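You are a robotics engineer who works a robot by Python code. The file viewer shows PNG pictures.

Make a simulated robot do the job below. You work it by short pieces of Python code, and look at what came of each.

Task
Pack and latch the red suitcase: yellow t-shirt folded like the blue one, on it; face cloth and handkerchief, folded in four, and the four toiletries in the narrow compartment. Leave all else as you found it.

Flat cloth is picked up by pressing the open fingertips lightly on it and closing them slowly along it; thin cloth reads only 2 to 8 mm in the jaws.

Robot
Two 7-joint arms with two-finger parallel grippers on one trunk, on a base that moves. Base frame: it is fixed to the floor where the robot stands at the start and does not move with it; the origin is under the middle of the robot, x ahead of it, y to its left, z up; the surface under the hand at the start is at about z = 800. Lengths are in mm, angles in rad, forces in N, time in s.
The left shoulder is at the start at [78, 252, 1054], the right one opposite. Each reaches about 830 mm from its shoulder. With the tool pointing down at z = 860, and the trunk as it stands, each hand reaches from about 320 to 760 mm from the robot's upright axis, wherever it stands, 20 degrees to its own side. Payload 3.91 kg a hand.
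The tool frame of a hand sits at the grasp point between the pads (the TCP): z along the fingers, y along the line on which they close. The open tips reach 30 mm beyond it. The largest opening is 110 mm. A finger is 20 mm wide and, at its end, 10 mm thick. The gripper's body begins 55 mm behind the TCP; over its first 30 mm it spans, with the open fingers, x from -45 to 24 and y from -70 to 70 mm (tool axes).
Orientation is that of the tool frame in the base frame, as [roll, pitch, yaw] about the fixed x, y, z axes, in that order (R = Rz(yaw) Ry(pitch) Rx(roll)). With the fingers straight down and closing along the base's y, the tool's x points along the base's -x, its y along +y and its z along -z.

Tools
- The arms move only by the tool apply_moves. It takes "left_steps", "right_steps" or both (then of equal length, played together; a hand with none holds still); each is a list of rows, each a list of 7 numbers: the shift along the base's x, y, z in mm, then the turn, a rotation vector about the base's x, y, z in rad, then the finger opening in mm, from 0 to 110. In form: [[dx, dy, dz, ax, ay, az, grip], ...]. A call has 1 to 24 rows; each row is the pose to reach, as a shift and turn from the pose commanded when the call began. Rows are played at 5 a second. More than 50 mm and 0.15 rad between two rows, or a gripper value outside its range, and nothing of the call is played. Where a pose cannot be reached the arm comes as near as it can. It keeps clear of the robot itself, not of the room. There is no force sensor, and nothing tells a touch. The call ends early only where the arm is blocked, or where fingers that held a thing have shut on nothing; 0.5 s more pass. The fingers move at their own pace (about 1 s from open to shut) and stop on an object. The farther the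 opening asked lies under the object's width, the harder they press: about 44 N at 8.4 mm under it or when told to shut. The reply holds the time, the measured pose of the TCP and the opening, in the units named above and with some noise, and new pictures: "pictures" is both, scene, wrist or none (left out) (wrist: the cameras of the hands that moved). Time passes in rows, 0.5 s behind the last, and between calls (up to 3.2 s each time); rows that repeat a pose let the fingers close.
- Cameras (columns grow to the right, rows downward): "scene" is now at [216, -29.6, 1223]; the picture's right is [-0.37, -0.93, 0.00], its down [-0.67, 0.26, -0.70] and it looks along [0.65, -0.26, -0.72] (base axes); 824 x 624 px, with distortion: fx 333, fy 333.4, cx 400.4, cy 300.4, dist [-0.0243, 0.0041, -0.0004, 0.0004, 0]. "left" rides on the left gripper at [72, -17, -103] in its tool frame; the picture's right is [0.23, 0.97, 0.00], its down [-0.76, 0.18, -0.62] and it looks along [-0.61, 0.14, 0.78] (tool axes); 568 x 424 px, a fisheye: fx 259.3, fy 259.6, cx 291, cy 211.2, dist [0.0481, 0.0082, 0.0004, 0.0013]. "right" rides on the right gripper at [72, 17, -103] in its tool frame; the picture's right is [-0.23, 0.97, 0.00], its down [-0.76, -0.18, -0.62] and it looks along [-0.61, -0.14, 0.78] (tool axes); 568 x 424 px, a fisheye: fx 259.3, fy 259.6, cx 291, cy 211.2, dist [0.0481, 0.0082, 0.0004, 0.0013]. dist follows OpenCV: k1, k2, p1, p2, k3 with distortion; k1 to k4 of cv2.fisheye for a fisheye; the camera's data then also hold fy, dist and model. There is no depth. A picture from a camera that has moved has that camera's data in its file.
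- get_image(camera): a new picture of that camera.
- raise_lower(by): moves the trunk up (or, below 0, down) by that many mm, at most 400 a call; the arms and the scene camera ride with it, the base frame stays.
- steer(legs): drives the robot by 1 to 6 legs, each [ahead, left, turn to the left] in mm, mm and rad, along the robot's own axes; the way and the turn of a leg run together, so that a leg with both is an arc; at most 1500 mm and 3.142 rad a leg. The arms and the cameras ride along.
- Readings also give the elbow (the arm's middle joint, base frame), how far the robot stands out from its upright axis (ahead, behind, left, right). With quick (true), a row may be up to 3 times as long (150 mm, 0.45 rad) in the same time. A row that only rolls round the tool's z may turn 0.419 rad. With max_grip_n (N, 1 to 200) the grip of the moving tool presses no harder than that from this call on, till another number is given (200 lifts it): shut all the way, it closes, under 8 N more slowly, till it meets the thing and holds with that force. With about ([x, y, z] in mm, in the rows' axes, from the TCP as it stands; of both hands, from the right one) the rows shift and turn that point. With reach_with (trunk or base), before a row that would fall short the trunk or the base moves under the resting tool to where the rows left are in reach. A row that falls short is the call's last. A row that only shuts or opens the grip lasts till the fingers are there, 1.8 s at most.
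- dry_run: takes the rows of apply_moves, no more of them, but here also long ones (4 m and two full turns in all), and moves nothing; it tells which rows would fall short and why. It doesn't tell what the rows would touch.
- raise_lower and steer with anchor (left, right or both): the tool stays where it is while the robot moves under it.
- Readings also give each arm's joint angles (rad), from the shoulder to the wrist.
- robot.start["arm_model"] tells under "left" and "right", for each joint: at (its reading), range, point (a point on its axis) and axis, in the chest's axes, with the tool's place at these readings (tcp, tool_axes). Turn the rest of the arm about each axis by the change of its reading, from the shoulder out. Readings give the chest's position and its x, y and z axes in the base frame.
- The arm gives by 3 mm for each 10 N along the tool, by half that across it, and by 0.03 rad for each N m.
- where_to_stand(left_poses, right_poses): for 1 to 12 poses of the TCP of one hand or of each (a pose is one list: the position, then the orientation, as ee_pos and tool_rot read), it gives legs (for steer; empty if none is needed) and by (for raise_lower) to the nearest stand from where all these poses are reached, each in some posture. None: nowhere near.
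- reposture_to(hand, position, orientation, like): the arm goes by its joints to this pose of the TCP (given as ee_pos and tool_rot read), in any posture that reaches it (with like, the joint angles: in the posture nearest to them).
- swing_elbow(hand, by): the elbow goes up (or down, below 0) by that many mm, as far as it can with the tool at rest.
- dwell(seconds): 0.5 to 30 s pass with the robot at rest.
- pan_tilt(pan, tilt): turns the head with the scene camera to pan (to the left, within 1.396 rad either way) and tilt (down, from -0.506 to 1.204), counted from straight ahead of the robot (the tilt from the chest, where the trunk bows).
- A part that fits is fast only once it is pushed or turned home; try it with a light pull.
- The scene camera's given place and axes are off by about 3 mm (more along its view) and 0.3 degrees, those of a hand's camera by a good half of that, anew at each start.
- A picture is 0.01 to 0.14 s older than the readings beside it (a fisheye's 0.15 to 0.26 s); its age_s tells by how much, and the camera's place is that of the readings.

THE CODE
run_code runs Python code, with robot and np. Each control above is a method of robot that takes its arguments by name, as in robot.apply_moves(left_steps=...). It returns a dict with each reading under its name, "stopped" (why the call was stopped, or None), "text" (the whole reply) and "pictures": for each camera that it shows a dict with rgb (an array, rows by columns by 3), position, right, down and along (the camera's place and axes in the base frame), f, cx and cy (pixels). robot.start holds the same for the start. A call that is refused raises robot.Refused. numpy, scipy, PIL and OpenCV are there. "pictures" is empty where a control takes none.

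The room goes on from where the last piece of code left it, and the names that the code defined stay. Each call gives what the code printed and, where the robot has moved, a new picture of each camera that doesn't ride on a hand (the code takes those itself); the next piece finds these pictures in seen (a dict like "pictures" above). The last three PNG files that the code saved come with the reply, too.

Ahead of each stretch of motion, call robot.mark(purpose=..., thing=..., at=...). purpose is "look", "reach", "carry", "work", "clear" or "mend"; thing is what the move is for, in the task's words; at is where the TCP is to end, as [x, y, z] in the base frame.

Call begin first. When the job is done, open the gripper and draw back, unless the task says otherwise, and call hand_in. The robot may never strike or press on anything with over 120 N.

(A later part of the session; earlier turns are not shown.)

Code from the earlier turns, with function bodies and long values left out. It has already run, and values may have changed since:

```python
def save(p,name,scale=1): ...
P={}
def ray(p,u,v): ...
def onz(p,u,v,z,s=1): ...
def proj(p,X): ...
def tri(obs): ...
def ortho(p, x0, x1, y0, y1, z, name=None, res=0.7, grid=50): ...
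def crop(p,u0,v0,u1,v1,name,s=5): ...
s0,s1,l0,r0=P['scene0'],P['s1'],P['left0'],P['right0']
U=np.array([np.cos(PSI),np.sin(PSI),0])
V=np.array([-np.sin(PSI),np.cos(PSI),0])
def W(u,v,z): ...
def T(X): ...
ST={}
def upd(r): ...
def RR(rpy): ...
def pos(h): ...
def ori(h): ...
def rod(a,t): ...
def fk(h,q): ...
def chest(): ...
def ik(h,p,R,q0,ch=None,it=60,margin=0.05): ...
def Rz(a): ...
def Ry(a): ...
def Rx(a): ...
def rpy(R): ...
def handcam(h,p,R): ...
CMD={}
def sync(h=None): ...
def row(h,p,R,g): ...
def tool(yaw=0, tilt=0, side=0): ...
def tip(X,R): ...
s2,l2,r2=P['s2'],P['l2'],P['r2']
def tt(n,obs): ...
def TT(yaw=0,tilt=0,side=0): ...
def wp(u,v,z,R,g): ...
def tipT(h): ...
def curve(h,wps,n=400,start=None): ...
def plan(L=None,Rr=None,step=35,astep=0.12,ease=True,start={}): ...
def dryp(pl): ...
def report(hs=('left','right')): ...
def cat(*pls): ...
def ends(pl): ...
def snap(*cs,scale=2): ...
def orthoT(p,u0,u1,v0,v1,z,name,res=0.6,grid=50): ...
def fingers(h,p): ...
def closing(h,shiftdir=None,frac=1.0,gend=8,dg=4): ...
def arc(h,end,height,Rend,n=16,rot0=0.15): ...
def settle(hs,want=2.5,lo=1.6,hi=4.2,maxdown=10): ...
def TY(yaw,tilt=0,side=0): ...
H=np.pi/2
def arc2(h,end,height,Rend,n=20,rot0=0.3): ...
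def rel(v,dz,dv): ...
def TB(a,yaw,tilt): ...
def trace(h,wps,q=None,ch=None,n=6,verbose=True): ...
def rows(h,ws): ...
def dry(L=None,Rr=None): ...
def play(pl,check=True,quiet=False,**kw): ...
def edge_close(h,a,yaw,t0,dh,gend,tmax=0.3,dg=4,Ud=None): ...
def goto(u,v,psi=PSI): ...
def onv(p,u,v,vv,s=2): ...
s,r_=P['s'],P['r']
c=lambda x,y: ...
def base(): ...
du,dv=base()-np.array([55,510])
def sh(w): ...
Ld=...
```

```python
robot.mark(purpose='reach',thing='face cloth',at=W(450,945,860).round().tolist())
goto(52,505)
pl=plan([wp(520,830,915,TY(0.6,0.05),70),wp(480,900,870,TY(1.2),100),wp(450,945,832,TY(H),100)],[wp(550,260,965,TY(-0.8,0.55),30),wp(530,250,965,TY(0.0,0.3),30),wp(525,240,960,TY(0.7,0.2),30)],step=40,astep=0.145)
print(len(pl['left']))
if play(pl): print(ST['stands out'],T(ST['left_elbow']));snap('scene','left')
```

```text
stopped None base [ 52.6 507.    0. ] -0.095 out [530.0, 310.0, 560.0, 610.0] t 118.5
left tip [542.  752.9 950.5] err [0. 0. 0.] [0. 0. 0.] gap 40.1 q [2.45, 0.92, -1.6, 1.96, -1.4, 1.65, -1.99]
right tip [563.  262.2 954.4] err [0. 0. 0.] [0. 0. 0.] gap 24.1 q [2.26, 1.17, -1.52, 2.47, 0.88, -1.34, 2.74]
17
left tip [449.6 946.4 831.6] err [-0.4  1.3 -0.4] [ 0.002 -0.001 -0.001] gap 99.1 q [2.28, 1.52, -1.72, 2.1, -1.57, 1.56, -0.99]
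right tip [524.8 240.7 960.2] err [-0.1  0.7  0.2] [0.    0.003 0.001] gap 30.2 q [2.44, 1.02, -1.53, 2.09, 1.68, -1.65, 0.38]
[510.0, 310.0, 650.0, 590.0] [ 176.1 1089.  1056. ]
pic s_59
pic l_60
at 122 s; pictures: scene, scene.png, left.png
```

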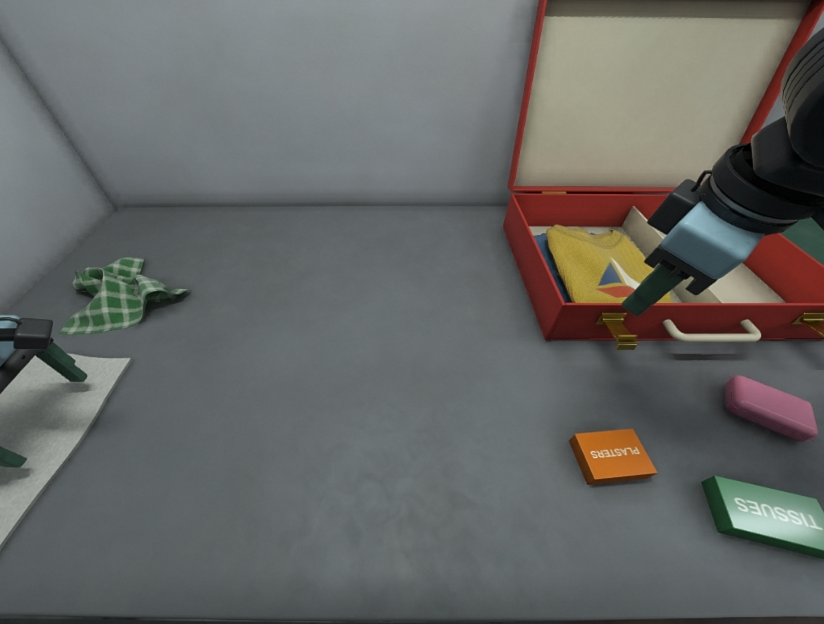

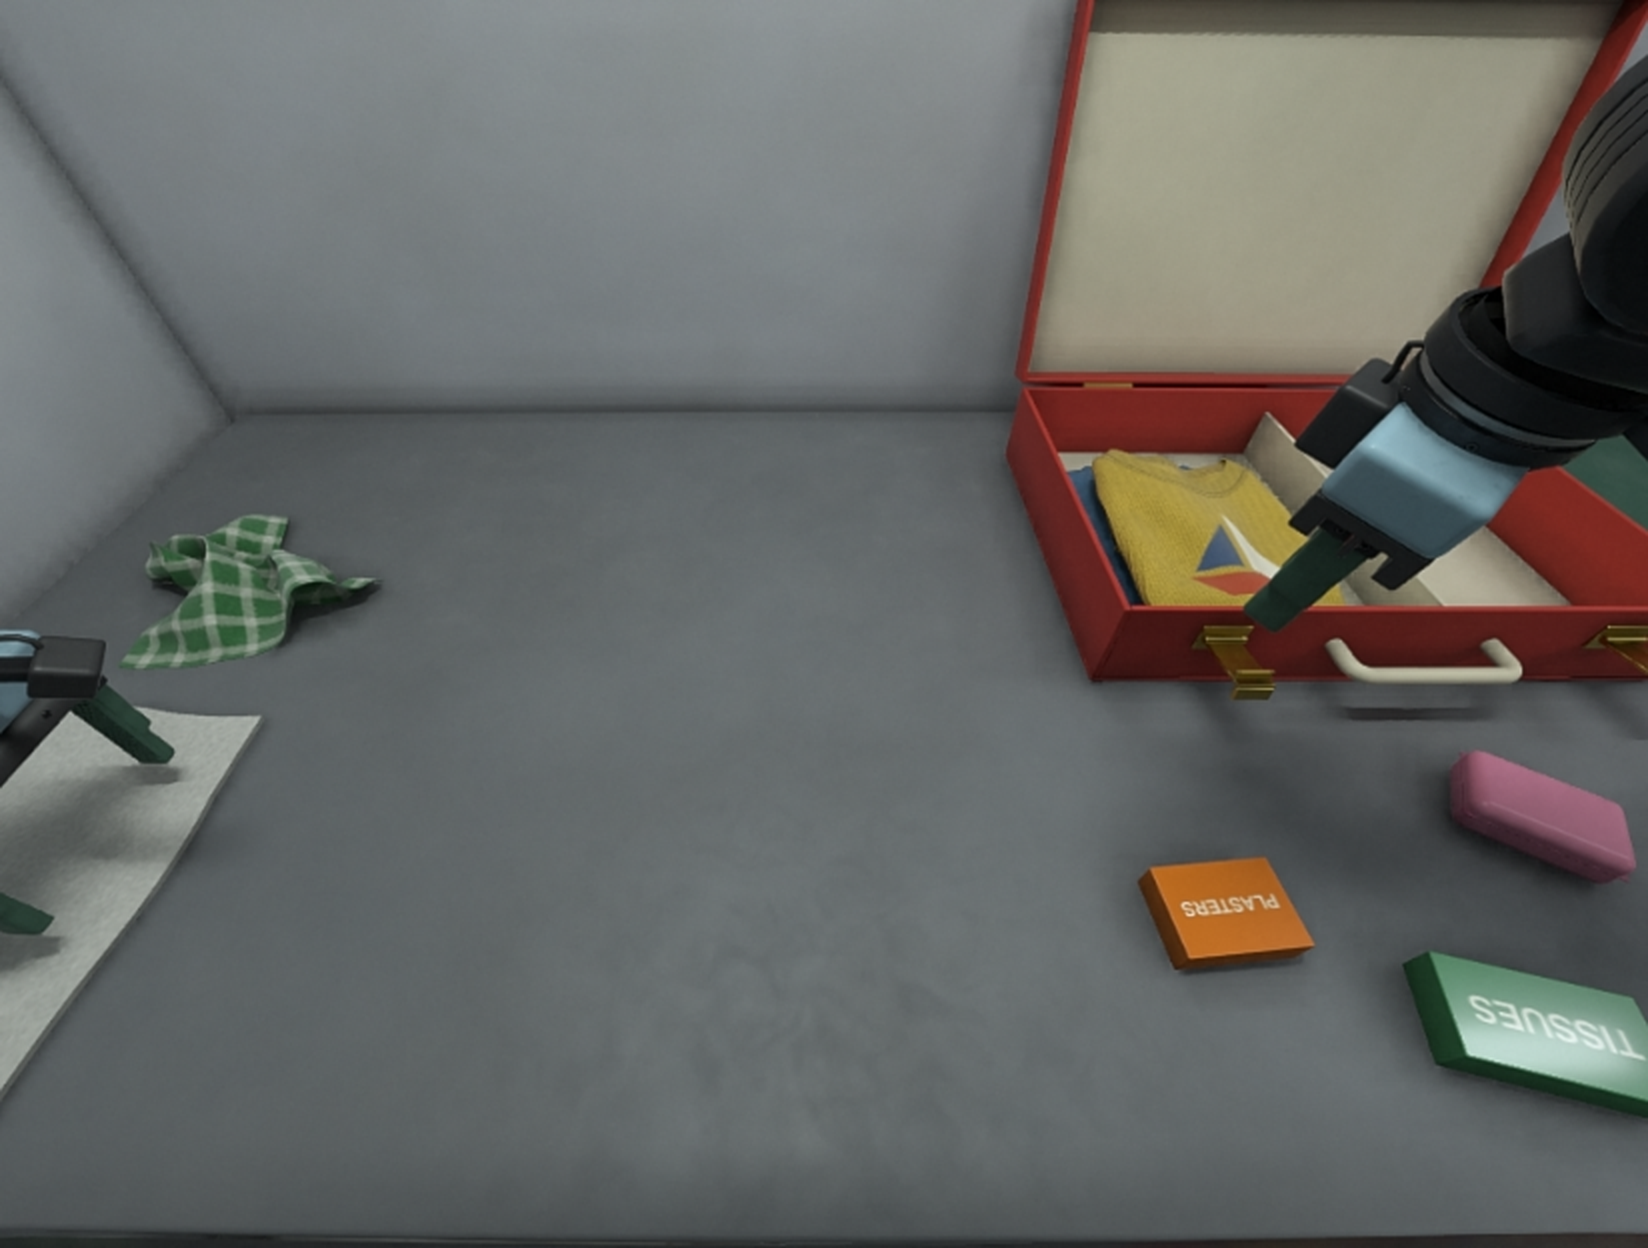

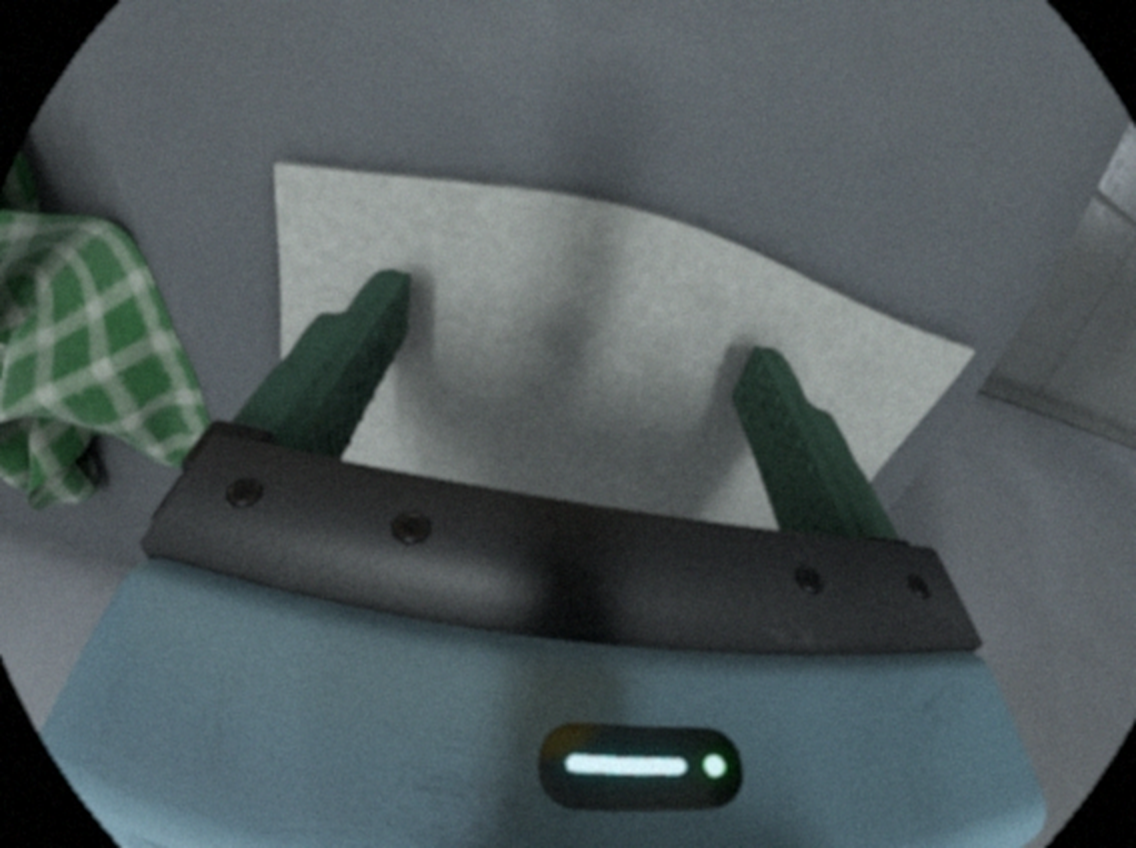

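```python
robot.mark(purpose='carry',thing='face cloth, slide it to the free middle of the table',at=W(632,425,833).round().tolist())
play(plan([wp(448,944,815,TY(H),100),wp(448,944,802.5,TY(H),100)],step=10));settle(['left'],want=2,lo=1.2,hi=4)
zc=T(CMD['left'][0])[2]-30;print(zc)
pl=plan([wp(452,830,zc,TY(H),100),wp(475,720,zc+.3,TY(H),100),wp(545,580,zc+.6,TY(H),100),wp(632,425,zc+1,TY(H),100)],[wp(520,235,960,TY(1.0,0.18),30),wp(510,220,965,TY(1.25,0.15),30),wp(505,205,970,TY(1.45,0.12),30),wp(505,195,970,TY(H,0.1),30)],step=30)
if play(pl): snap('scene','left')
```

```text
left tip [446.7 945.5 806.3] err [-1.4  1.4  3.8] [ 0.002 -0.002 -0.001] gap 99.1 q [2.22, 1.52, -1.74, 2.1, -1.62, 1.49, -0.99]
802.5
left tip [631.1 427.3 806.7] err [-0.9  2.2  3.2] [0.002 0.001 0.001] gap 99.1 q [2.14, -0.16, -1.69, 0.89, -1.5, 1.48, -0.52]
right tip [504.7 195.9 970.2] err [-0.3  0.8  0.1] [ 0.003 -0.003  0.001] gap 30.2 q [2.42, 1.13, -1.47, 2.06, 1.77, -1.76, -0.62]
pic s_61
pic l_62
at 128 s; pictures: scene, scene.png, left.png
```

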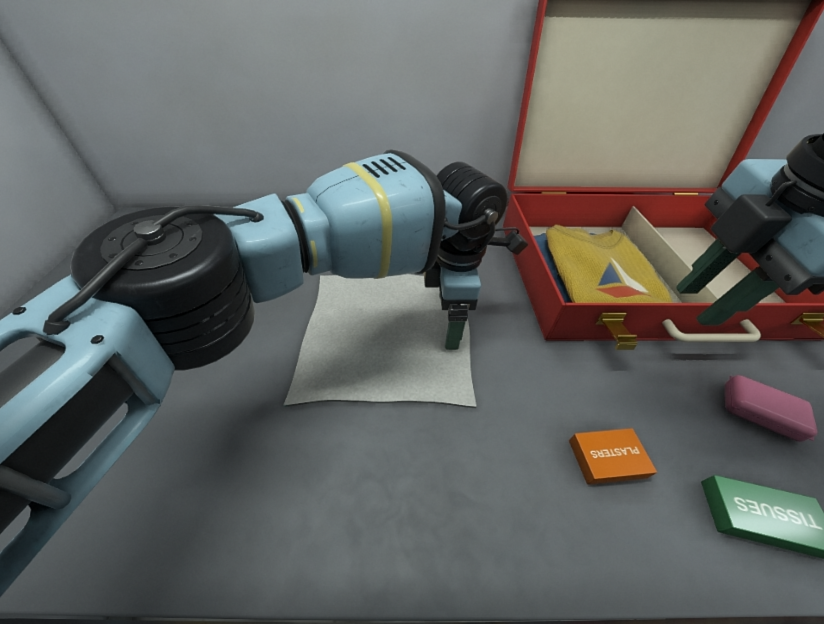

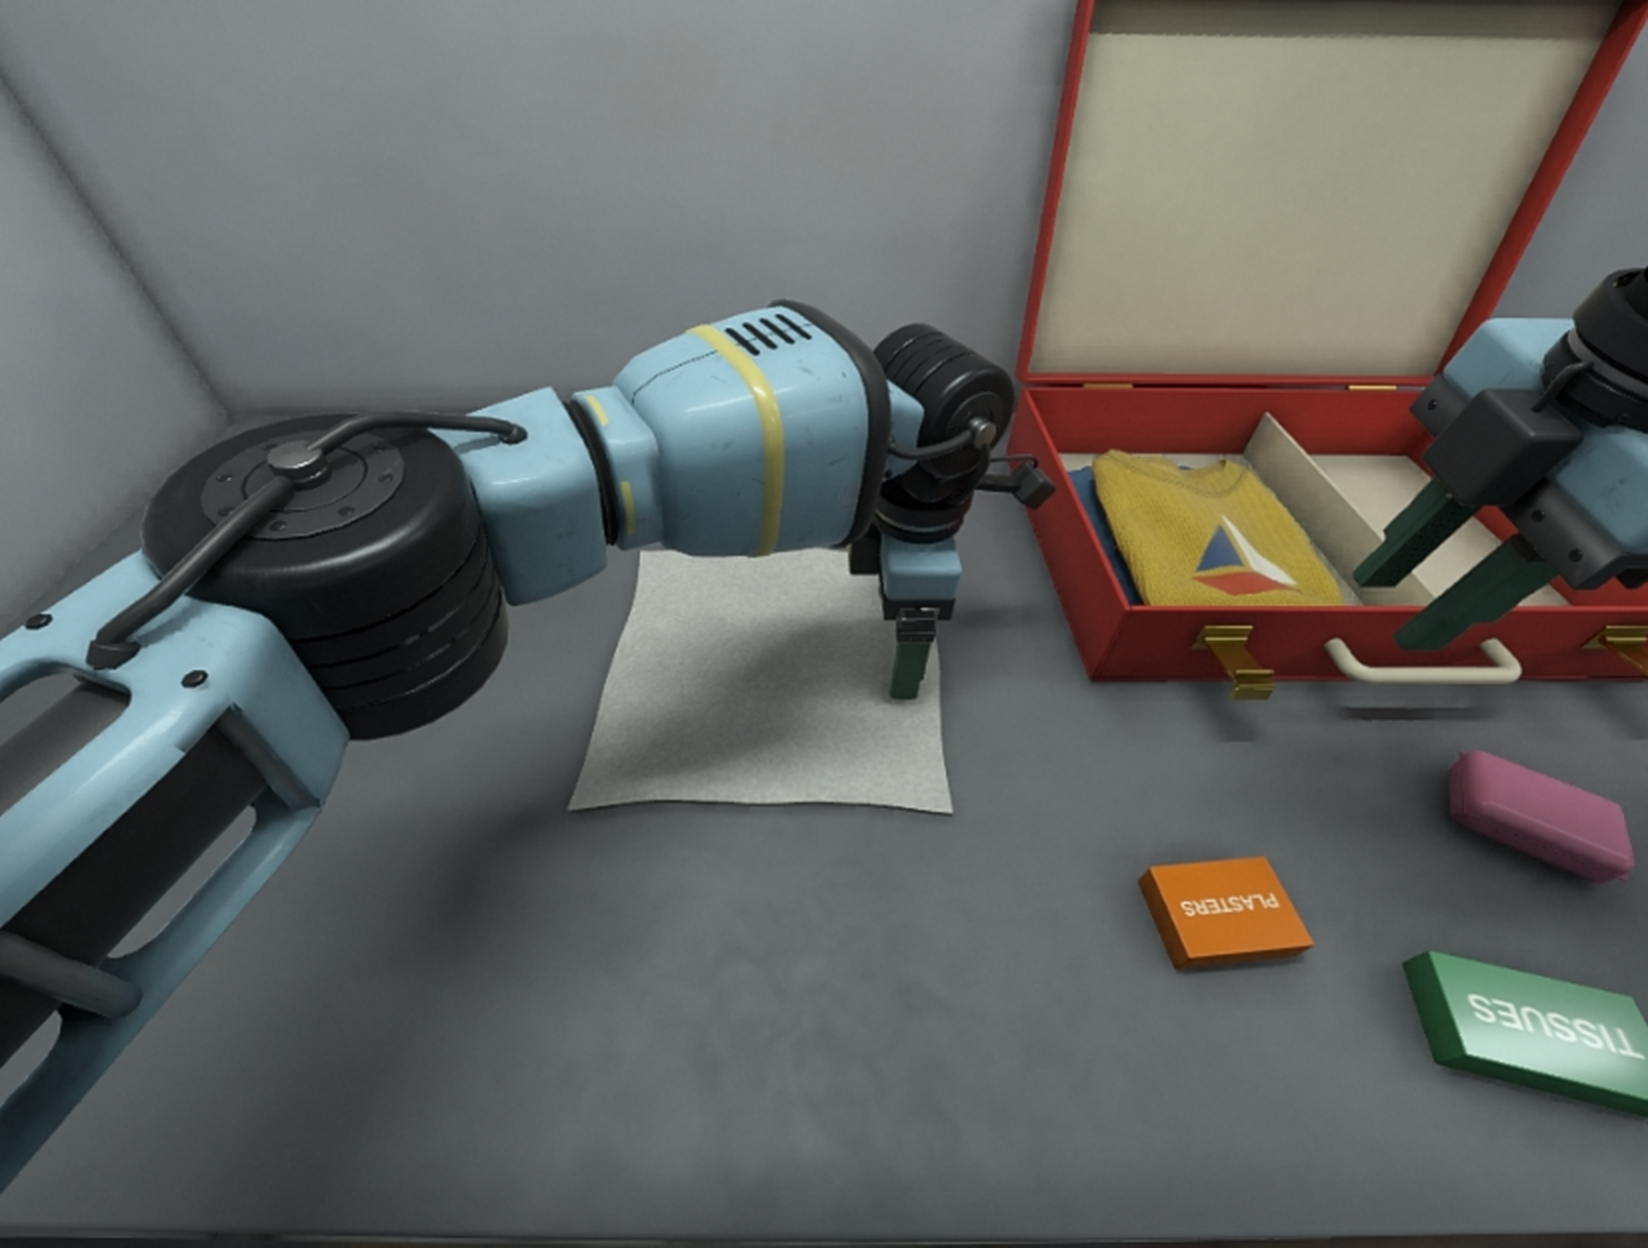

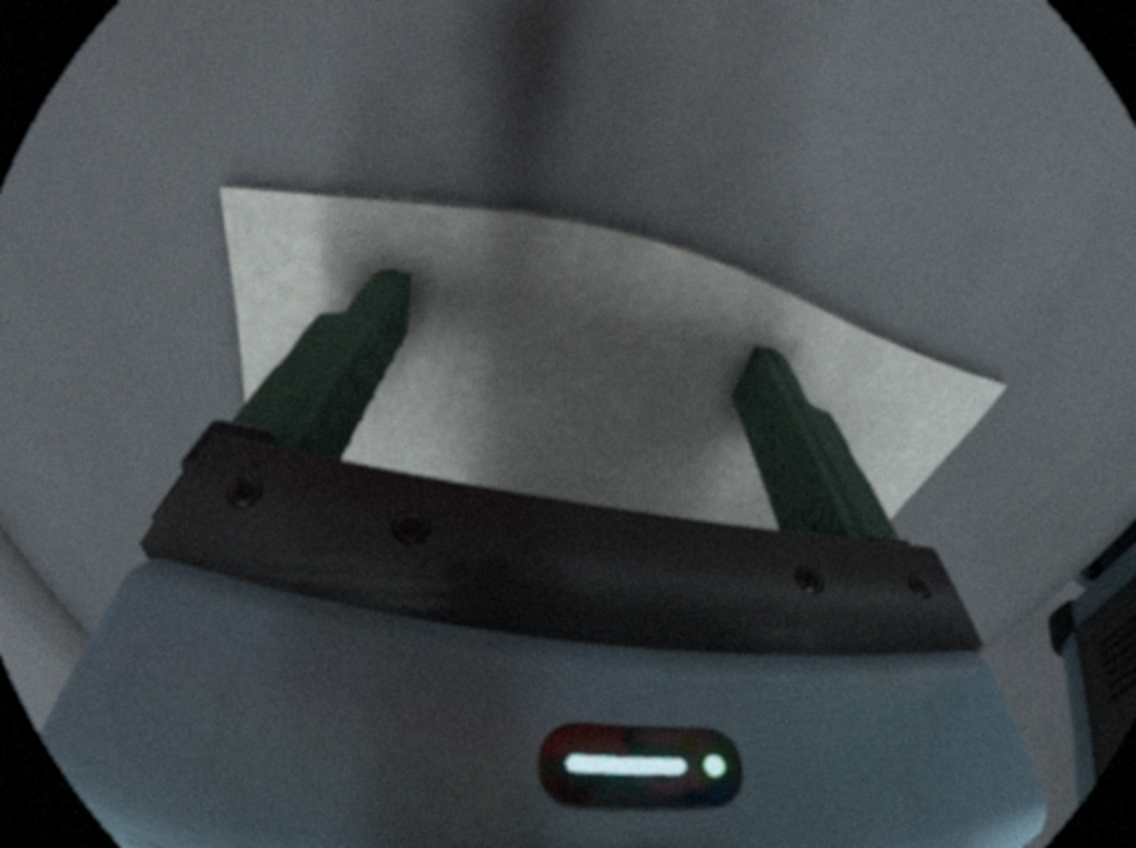

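```python
s,l=P['s'],P['l']
print([T(onz(s,*q,803,2)).tolist() for q in[(568,809),(953,812),(760,801),(638,551)]],[T(onz(l,*q,806,2)).tolist() for q in[(220,186),(1006,385),(243,395)]])
Rh=TY(H)
pl=plan([wp(636,435,835,Rh,90),wp(680,560,860,Rh,50),wp(715,640,845,Rh,32),wp(720,644,828,Rh,30)],[wp(520,205,968,TY(H,0.1),30),wp(590,290,950,TY(H,0.06),30),wp(690,395,880,Rh,30),wp(718,420,822,Rh,30)],step=42)
robot.mark(purpose='reach',thing='face cloth, far corners',at=pl['left'][-1][0].round().tolist())
if play(pl): snap('scene','left','right')
```

```text
[[485.5, 664.9, 803.0], [483.8, 403.9, 803.0], [491.9, 534.7, 803.0], [749.4, 662.4, 803.0]] [[742.7, 398.7, 806.0], [470.6, 403.8, 806.0], [744.6, 473.8, 806.0]]
left tip [719.5 645.7 827.8] err [-0.6  1.6 -0.2] [ 0.003 -0.002 -0.003] gap 31.3 q [2.17, 0.25, -1.66, 0.92, -1.5, 1.52, -0.91]
right tip [717.7 420.5 821.9] err [-0.2  0.5 -0.1] [ 0.     0.004 -0.   ] gap 30.2 q [2.13, 0.12, -1.6, 0.81, 1.59, -1.54, -0.87]
pic s_63
pic l_64
pic r_65
at 131 s; pictures: scene, scene.png, left.png, right.png
```

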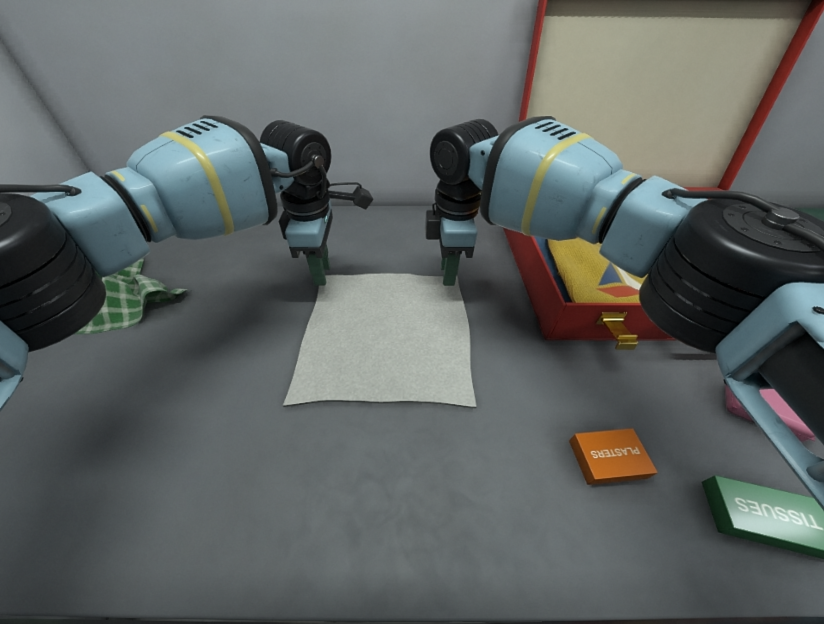

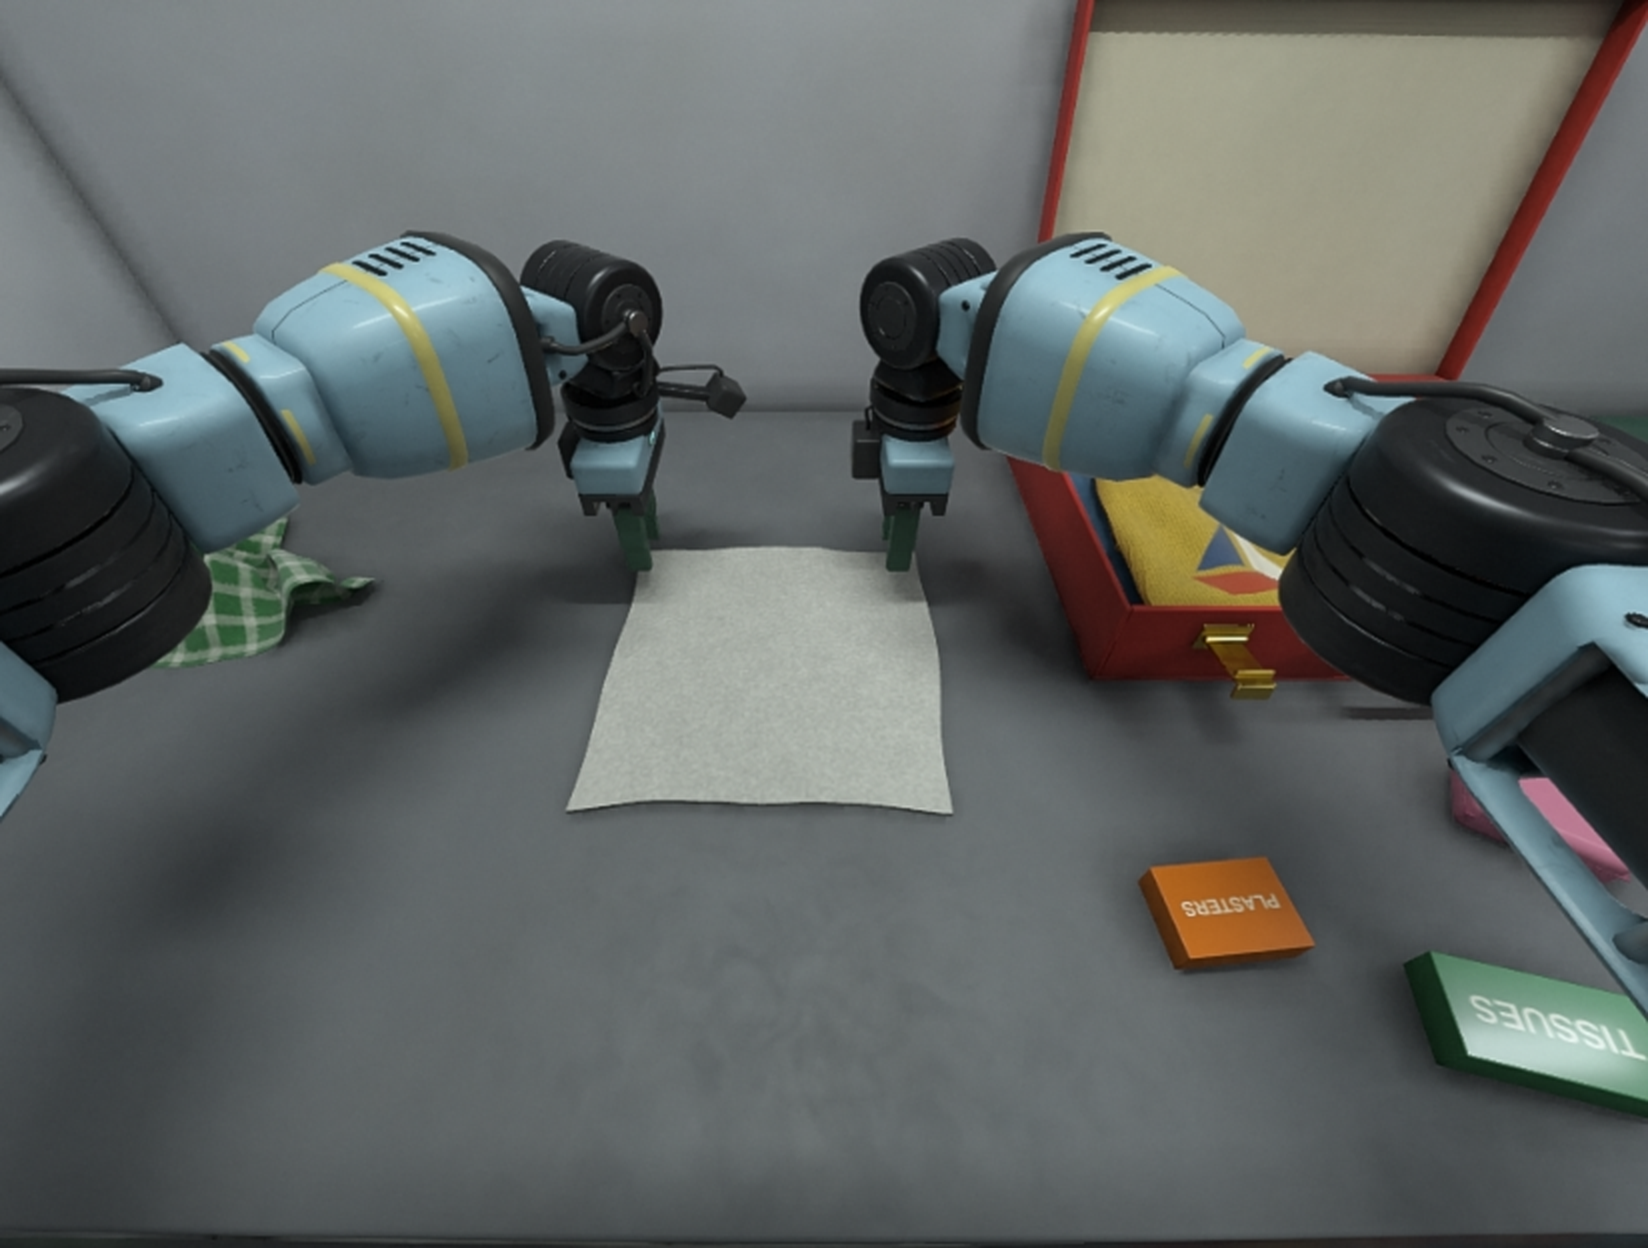

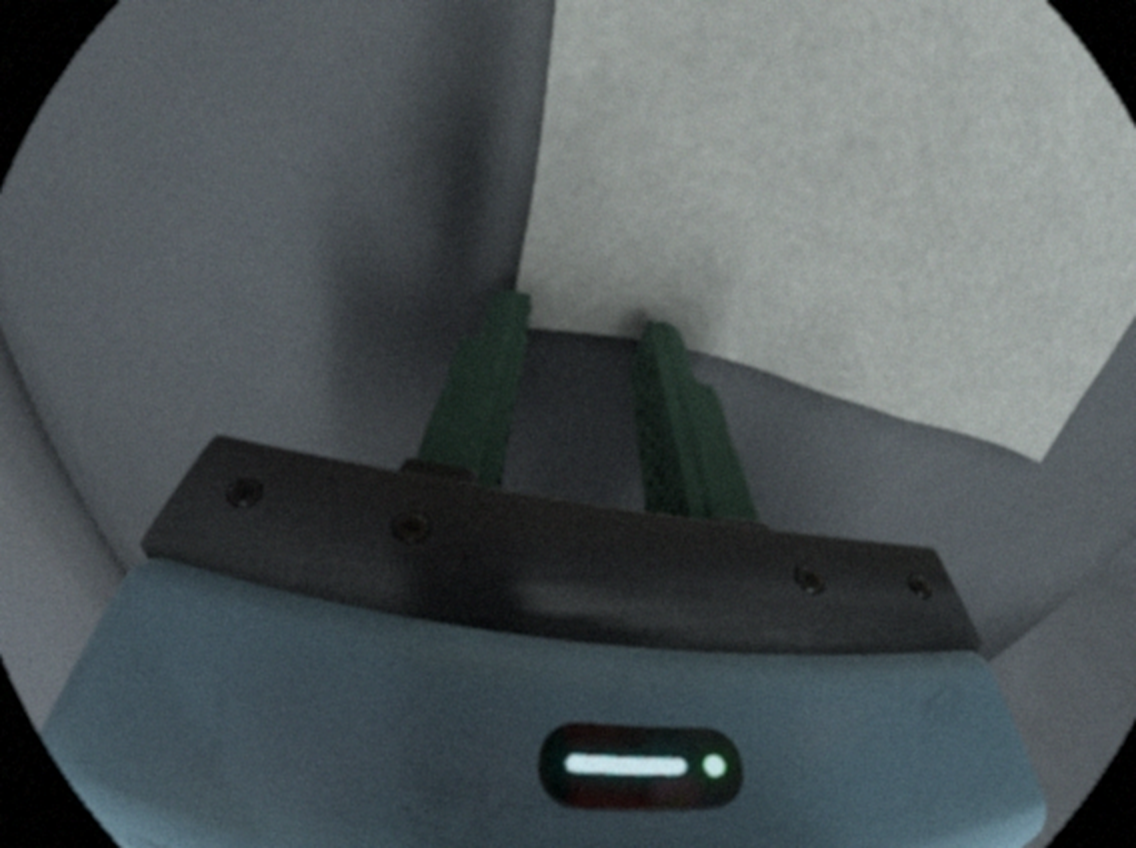

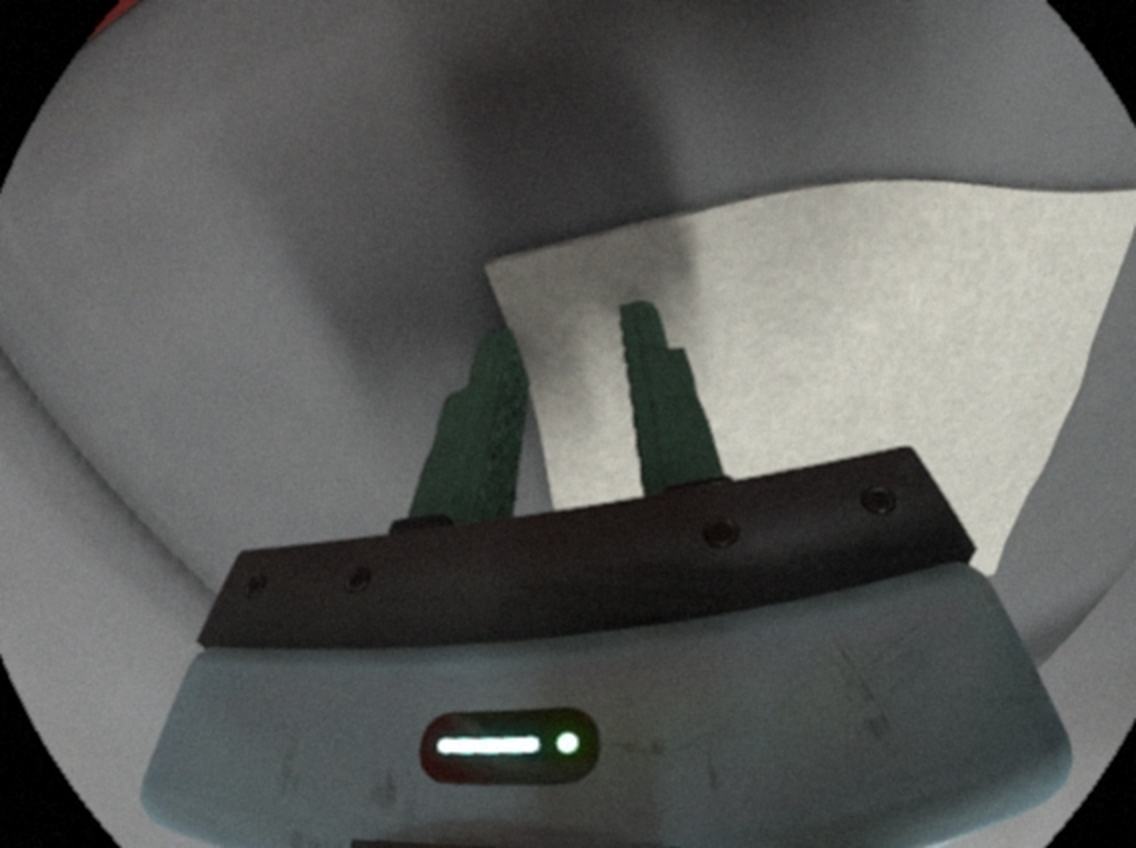

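```python
cl=[T(onz(P['l'],*q,806,2)) for q in[(516,286),(531,328),(1041,463)]];cr=[T(onz(P['r'],*q,801,2)) for q in[(484,266),(512,325)]]
print(cl,cr)
uL=cl[0][0]-7-14.5;uR=cr[1][0]-7-14.5;vL=cl[1][1]-17;vR=cr[0][1]+17;print(uL,vL,uR,vR)
play(plan([wp(uL,vL,814,Rh,29),wp(uL,vL,804,Rh,29)],[wp(uR,vR,808,Rh,29),wp(uR,vR,797.5,Rh,29)],step=9));settle(['left','right'])
robot.mark(purpose='work',thing='face cloth, pinch the far corners',at=W(uL-12,vL,835).round().tolist())
play({'left':closing('left',-U,gend=4),'right':closing('right',-U,gend=4)}); snap('left','right')
```

```text
[array([741.5, 643.5, 806. ]), array([734.1, 657.7, 806. ]), array([463.7, 664.4, 806. ])] [array([744.7, 399.4, 801. ]), array([742.2, 421.8, 801. ])]
720.0 640.7 720.7 416.4
left tip [719.1 642.  807. ] err [-1.   1.3  3. ] [ 0.002 -0.004 -0.003] gap 28.3 q [2.14, 0.23, -1.67, 0.9, -1.52, 1.49, -0.91]
right tip [721.1 416.9 800.2] err [0.4 0.5 2.7] [0.    0.    0.001] gap 27.3 q [2.11, 0.11, -1.64, 0.78, 1.6, -1.5, -0.9]
left tip [707.8 641.1 807.3] err [0.2 0.5 3.3] [-0.002 -0.003 -0.001] gap 0.0 q [2.14, 0.28, -1.67, 1.0, -1.52, 1.48, -0.85]
right tip [709.1 417.4 800.4] err [0.7 0.9 2.9] [ 0.003 -0.006  0.001] gap 7.3 q [2.11, 0.16, -1.64, 0.9, 1.59, -1.49, -0.83]
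pic l_66
pic r_67
at 144 s; pictures: scene, left.png, right.png
```

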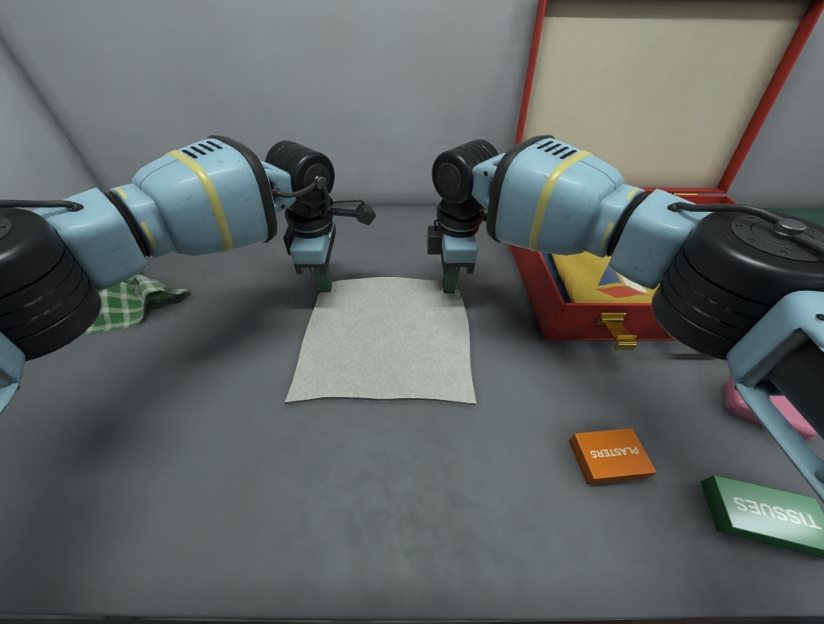

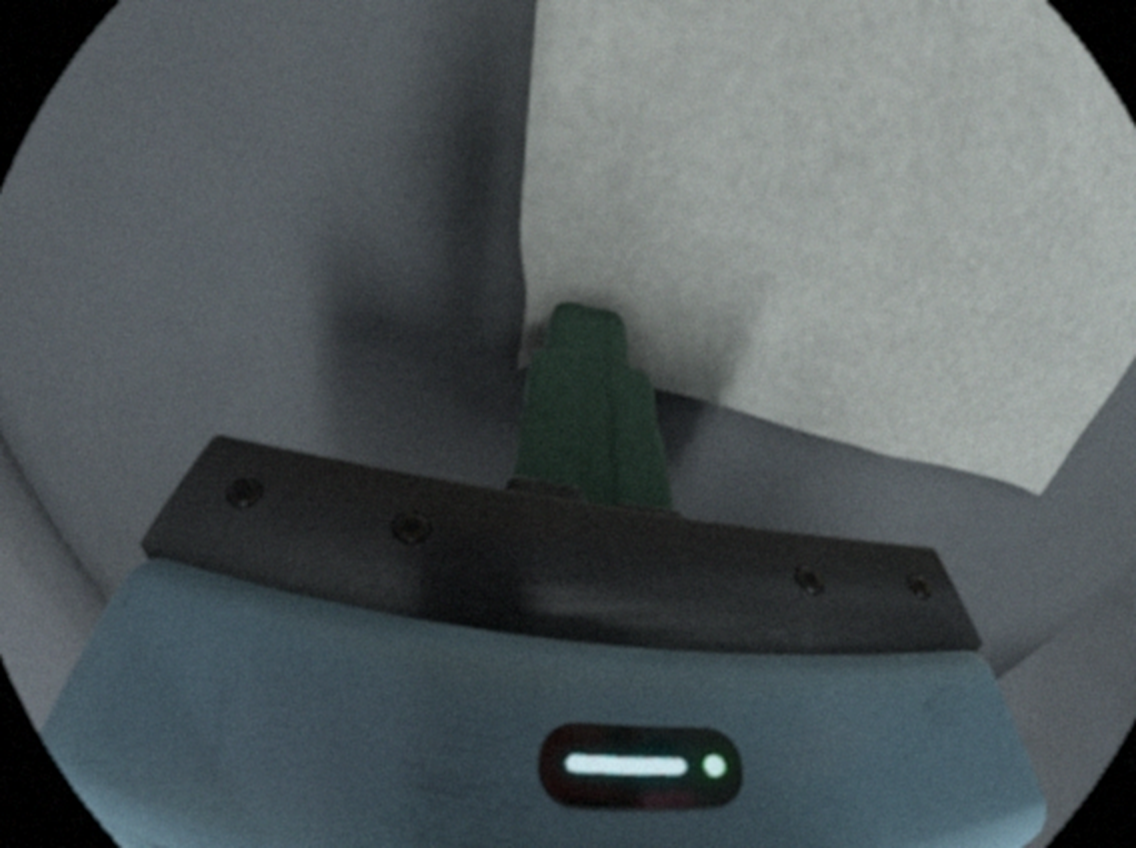

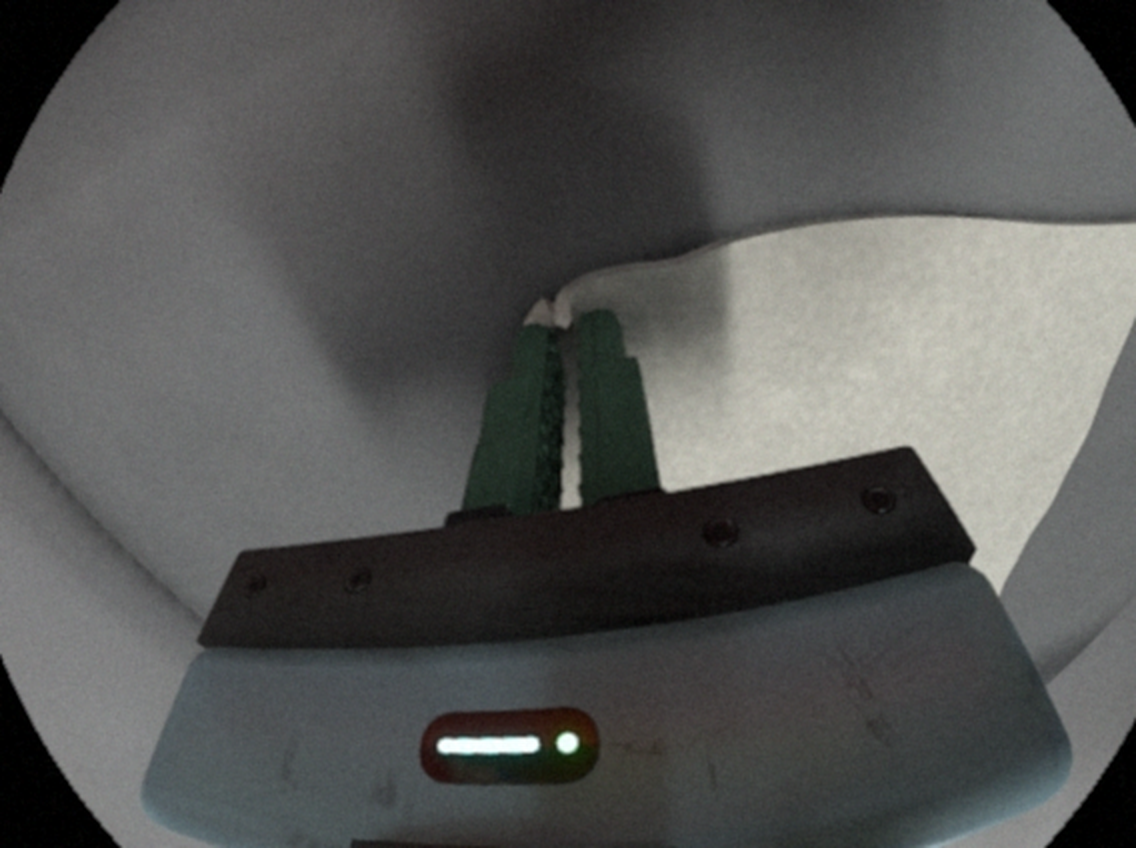

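```python
robot.mark(purpose='mend',thing='face cloth, far left corner',at=W(703,641,850).round().tolist())
play({'left':[wp(707.6,641,812,Rh,0),wp(706,641,819,Rh,20),wp(703,641,821,Rh,44)]});snap('left')
```

```text
left tip [702.  642.7 820.7] err [-1.2  1.8 -0.3] [-0.002 -0.004 -0.001] gap 43.5 q [2.16, 0.3, -1.66, 1.05, -1.51, 1.5, -0.83]
pic l_68
at 145 s; pictures: scene, left.png
```

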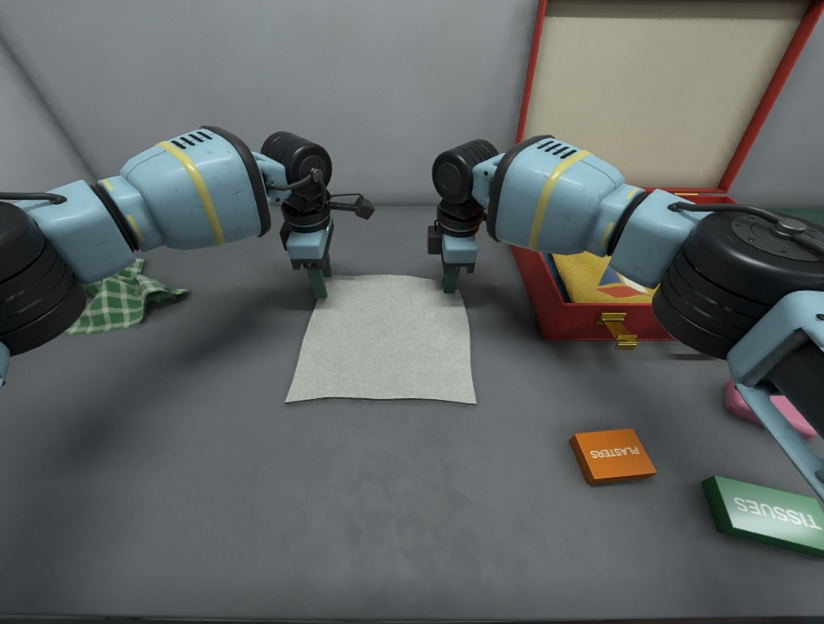

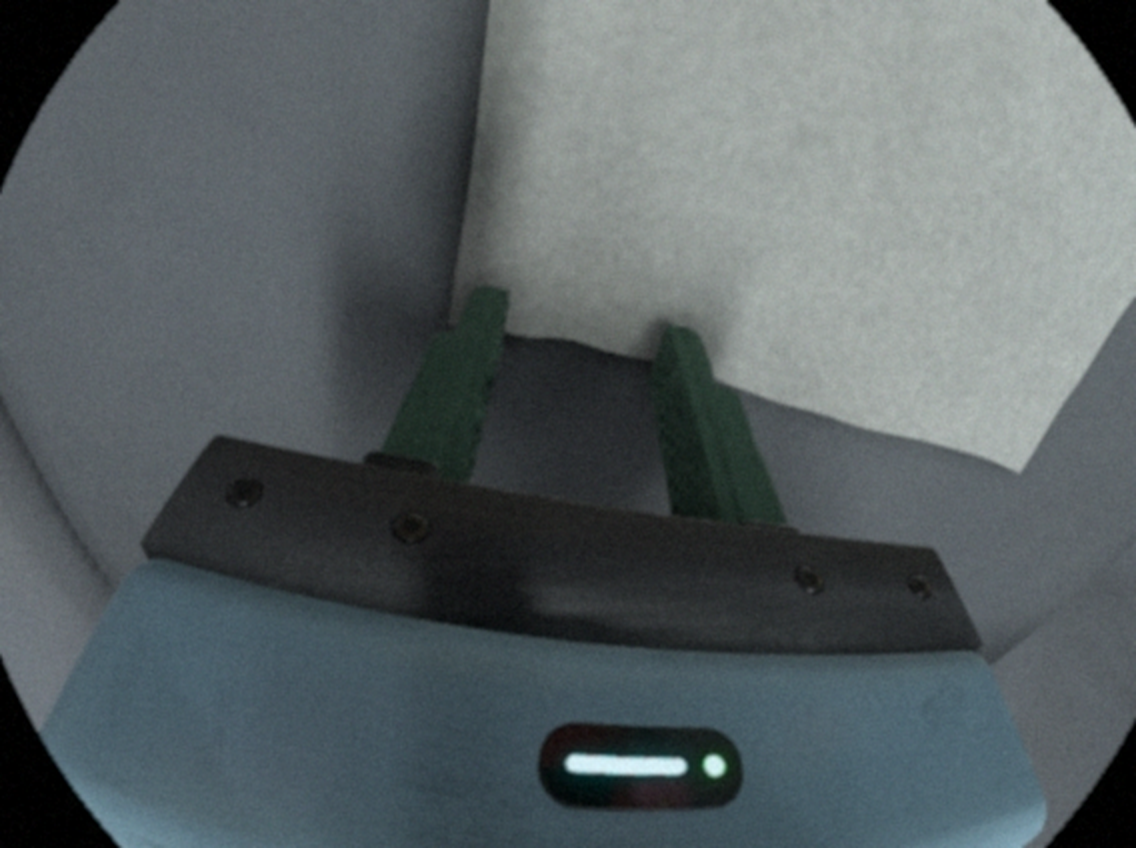

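```python
cl=[T(onz(P['l'],*q,807,2)) for q in[(456,290),(510,334),(570,341),(1020,472)]];print(cl)
uL=cl[0][0]-11-22;vL=641
play(plan([wp(uL,vL,804,Rh,44)],step=9));settle(['left'])
play({'left':closing('left',-U,gend=7)}); snap('left','scene')
```

```text
[array([742. , 641.7, 807. ]), array([723. , 653.5, 807. ]), array([703.5, 651.8, 807. ]), array([472. , 663.5, 807. ])]
left tip [707.4 642.5 807.6] err [-1.7  1.6  3.6] [-0.003 -0.003 -0.001] gap 43.5 q [2.14, 0.28, -1.67, 1.0, -1.52, 1.48, -0.86]
STOPPED stopped in row 10 (left hand): the held thing left the tool; the commanded pose is now the measured one time: 149.9
left_ee_pos: [752.0, 569.8, 838.2]
left_tool_rot: [-3.136, -0.005, -1.675]
left_finger_gap: 5.0
left_joint angles: [2.143, 0.333, -1.665, 1.126, -1.527, 1.48, -0.787]
left_elbow: [535.0, 790.0, 1052.1]
right_ee_pos: [747.2, 344.1, 831.2]
right_tool_rot: [-3.136, 0.002, -1.672]
right_finger_gap: 7.3
right_joint angles: [2.112, 0.161, -1.635, 0.906, 1.588, -1.494, -0.824]
right_elbow: [483.8, 183.1, 1043.1]
left joints allow a turn about the tool's z of: [2.094, -3.84]
trunk travel left (down, up): [-317.0, 197.0]
robot x, y, heading: [102.9, 499.7, -0.095]
stands out: [710.0, 310.0, 400.0, 340.0]
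chest position: [162.4, 492.3, 1065.3]
chest axes: [[0.8374, -0.0826, -0.5403], [0.0981, 0.9952, 0.0], [0.5376, -0.053, 0.8415]]
head pan, tilt: [-0.002, 0.798]
stopped in row 10 (left hand): the held thing left the tool; the commanded pose is now the measured one
pic l_69
pic s_70
at 150 s; pictures: scene, left.png, scene.png
```

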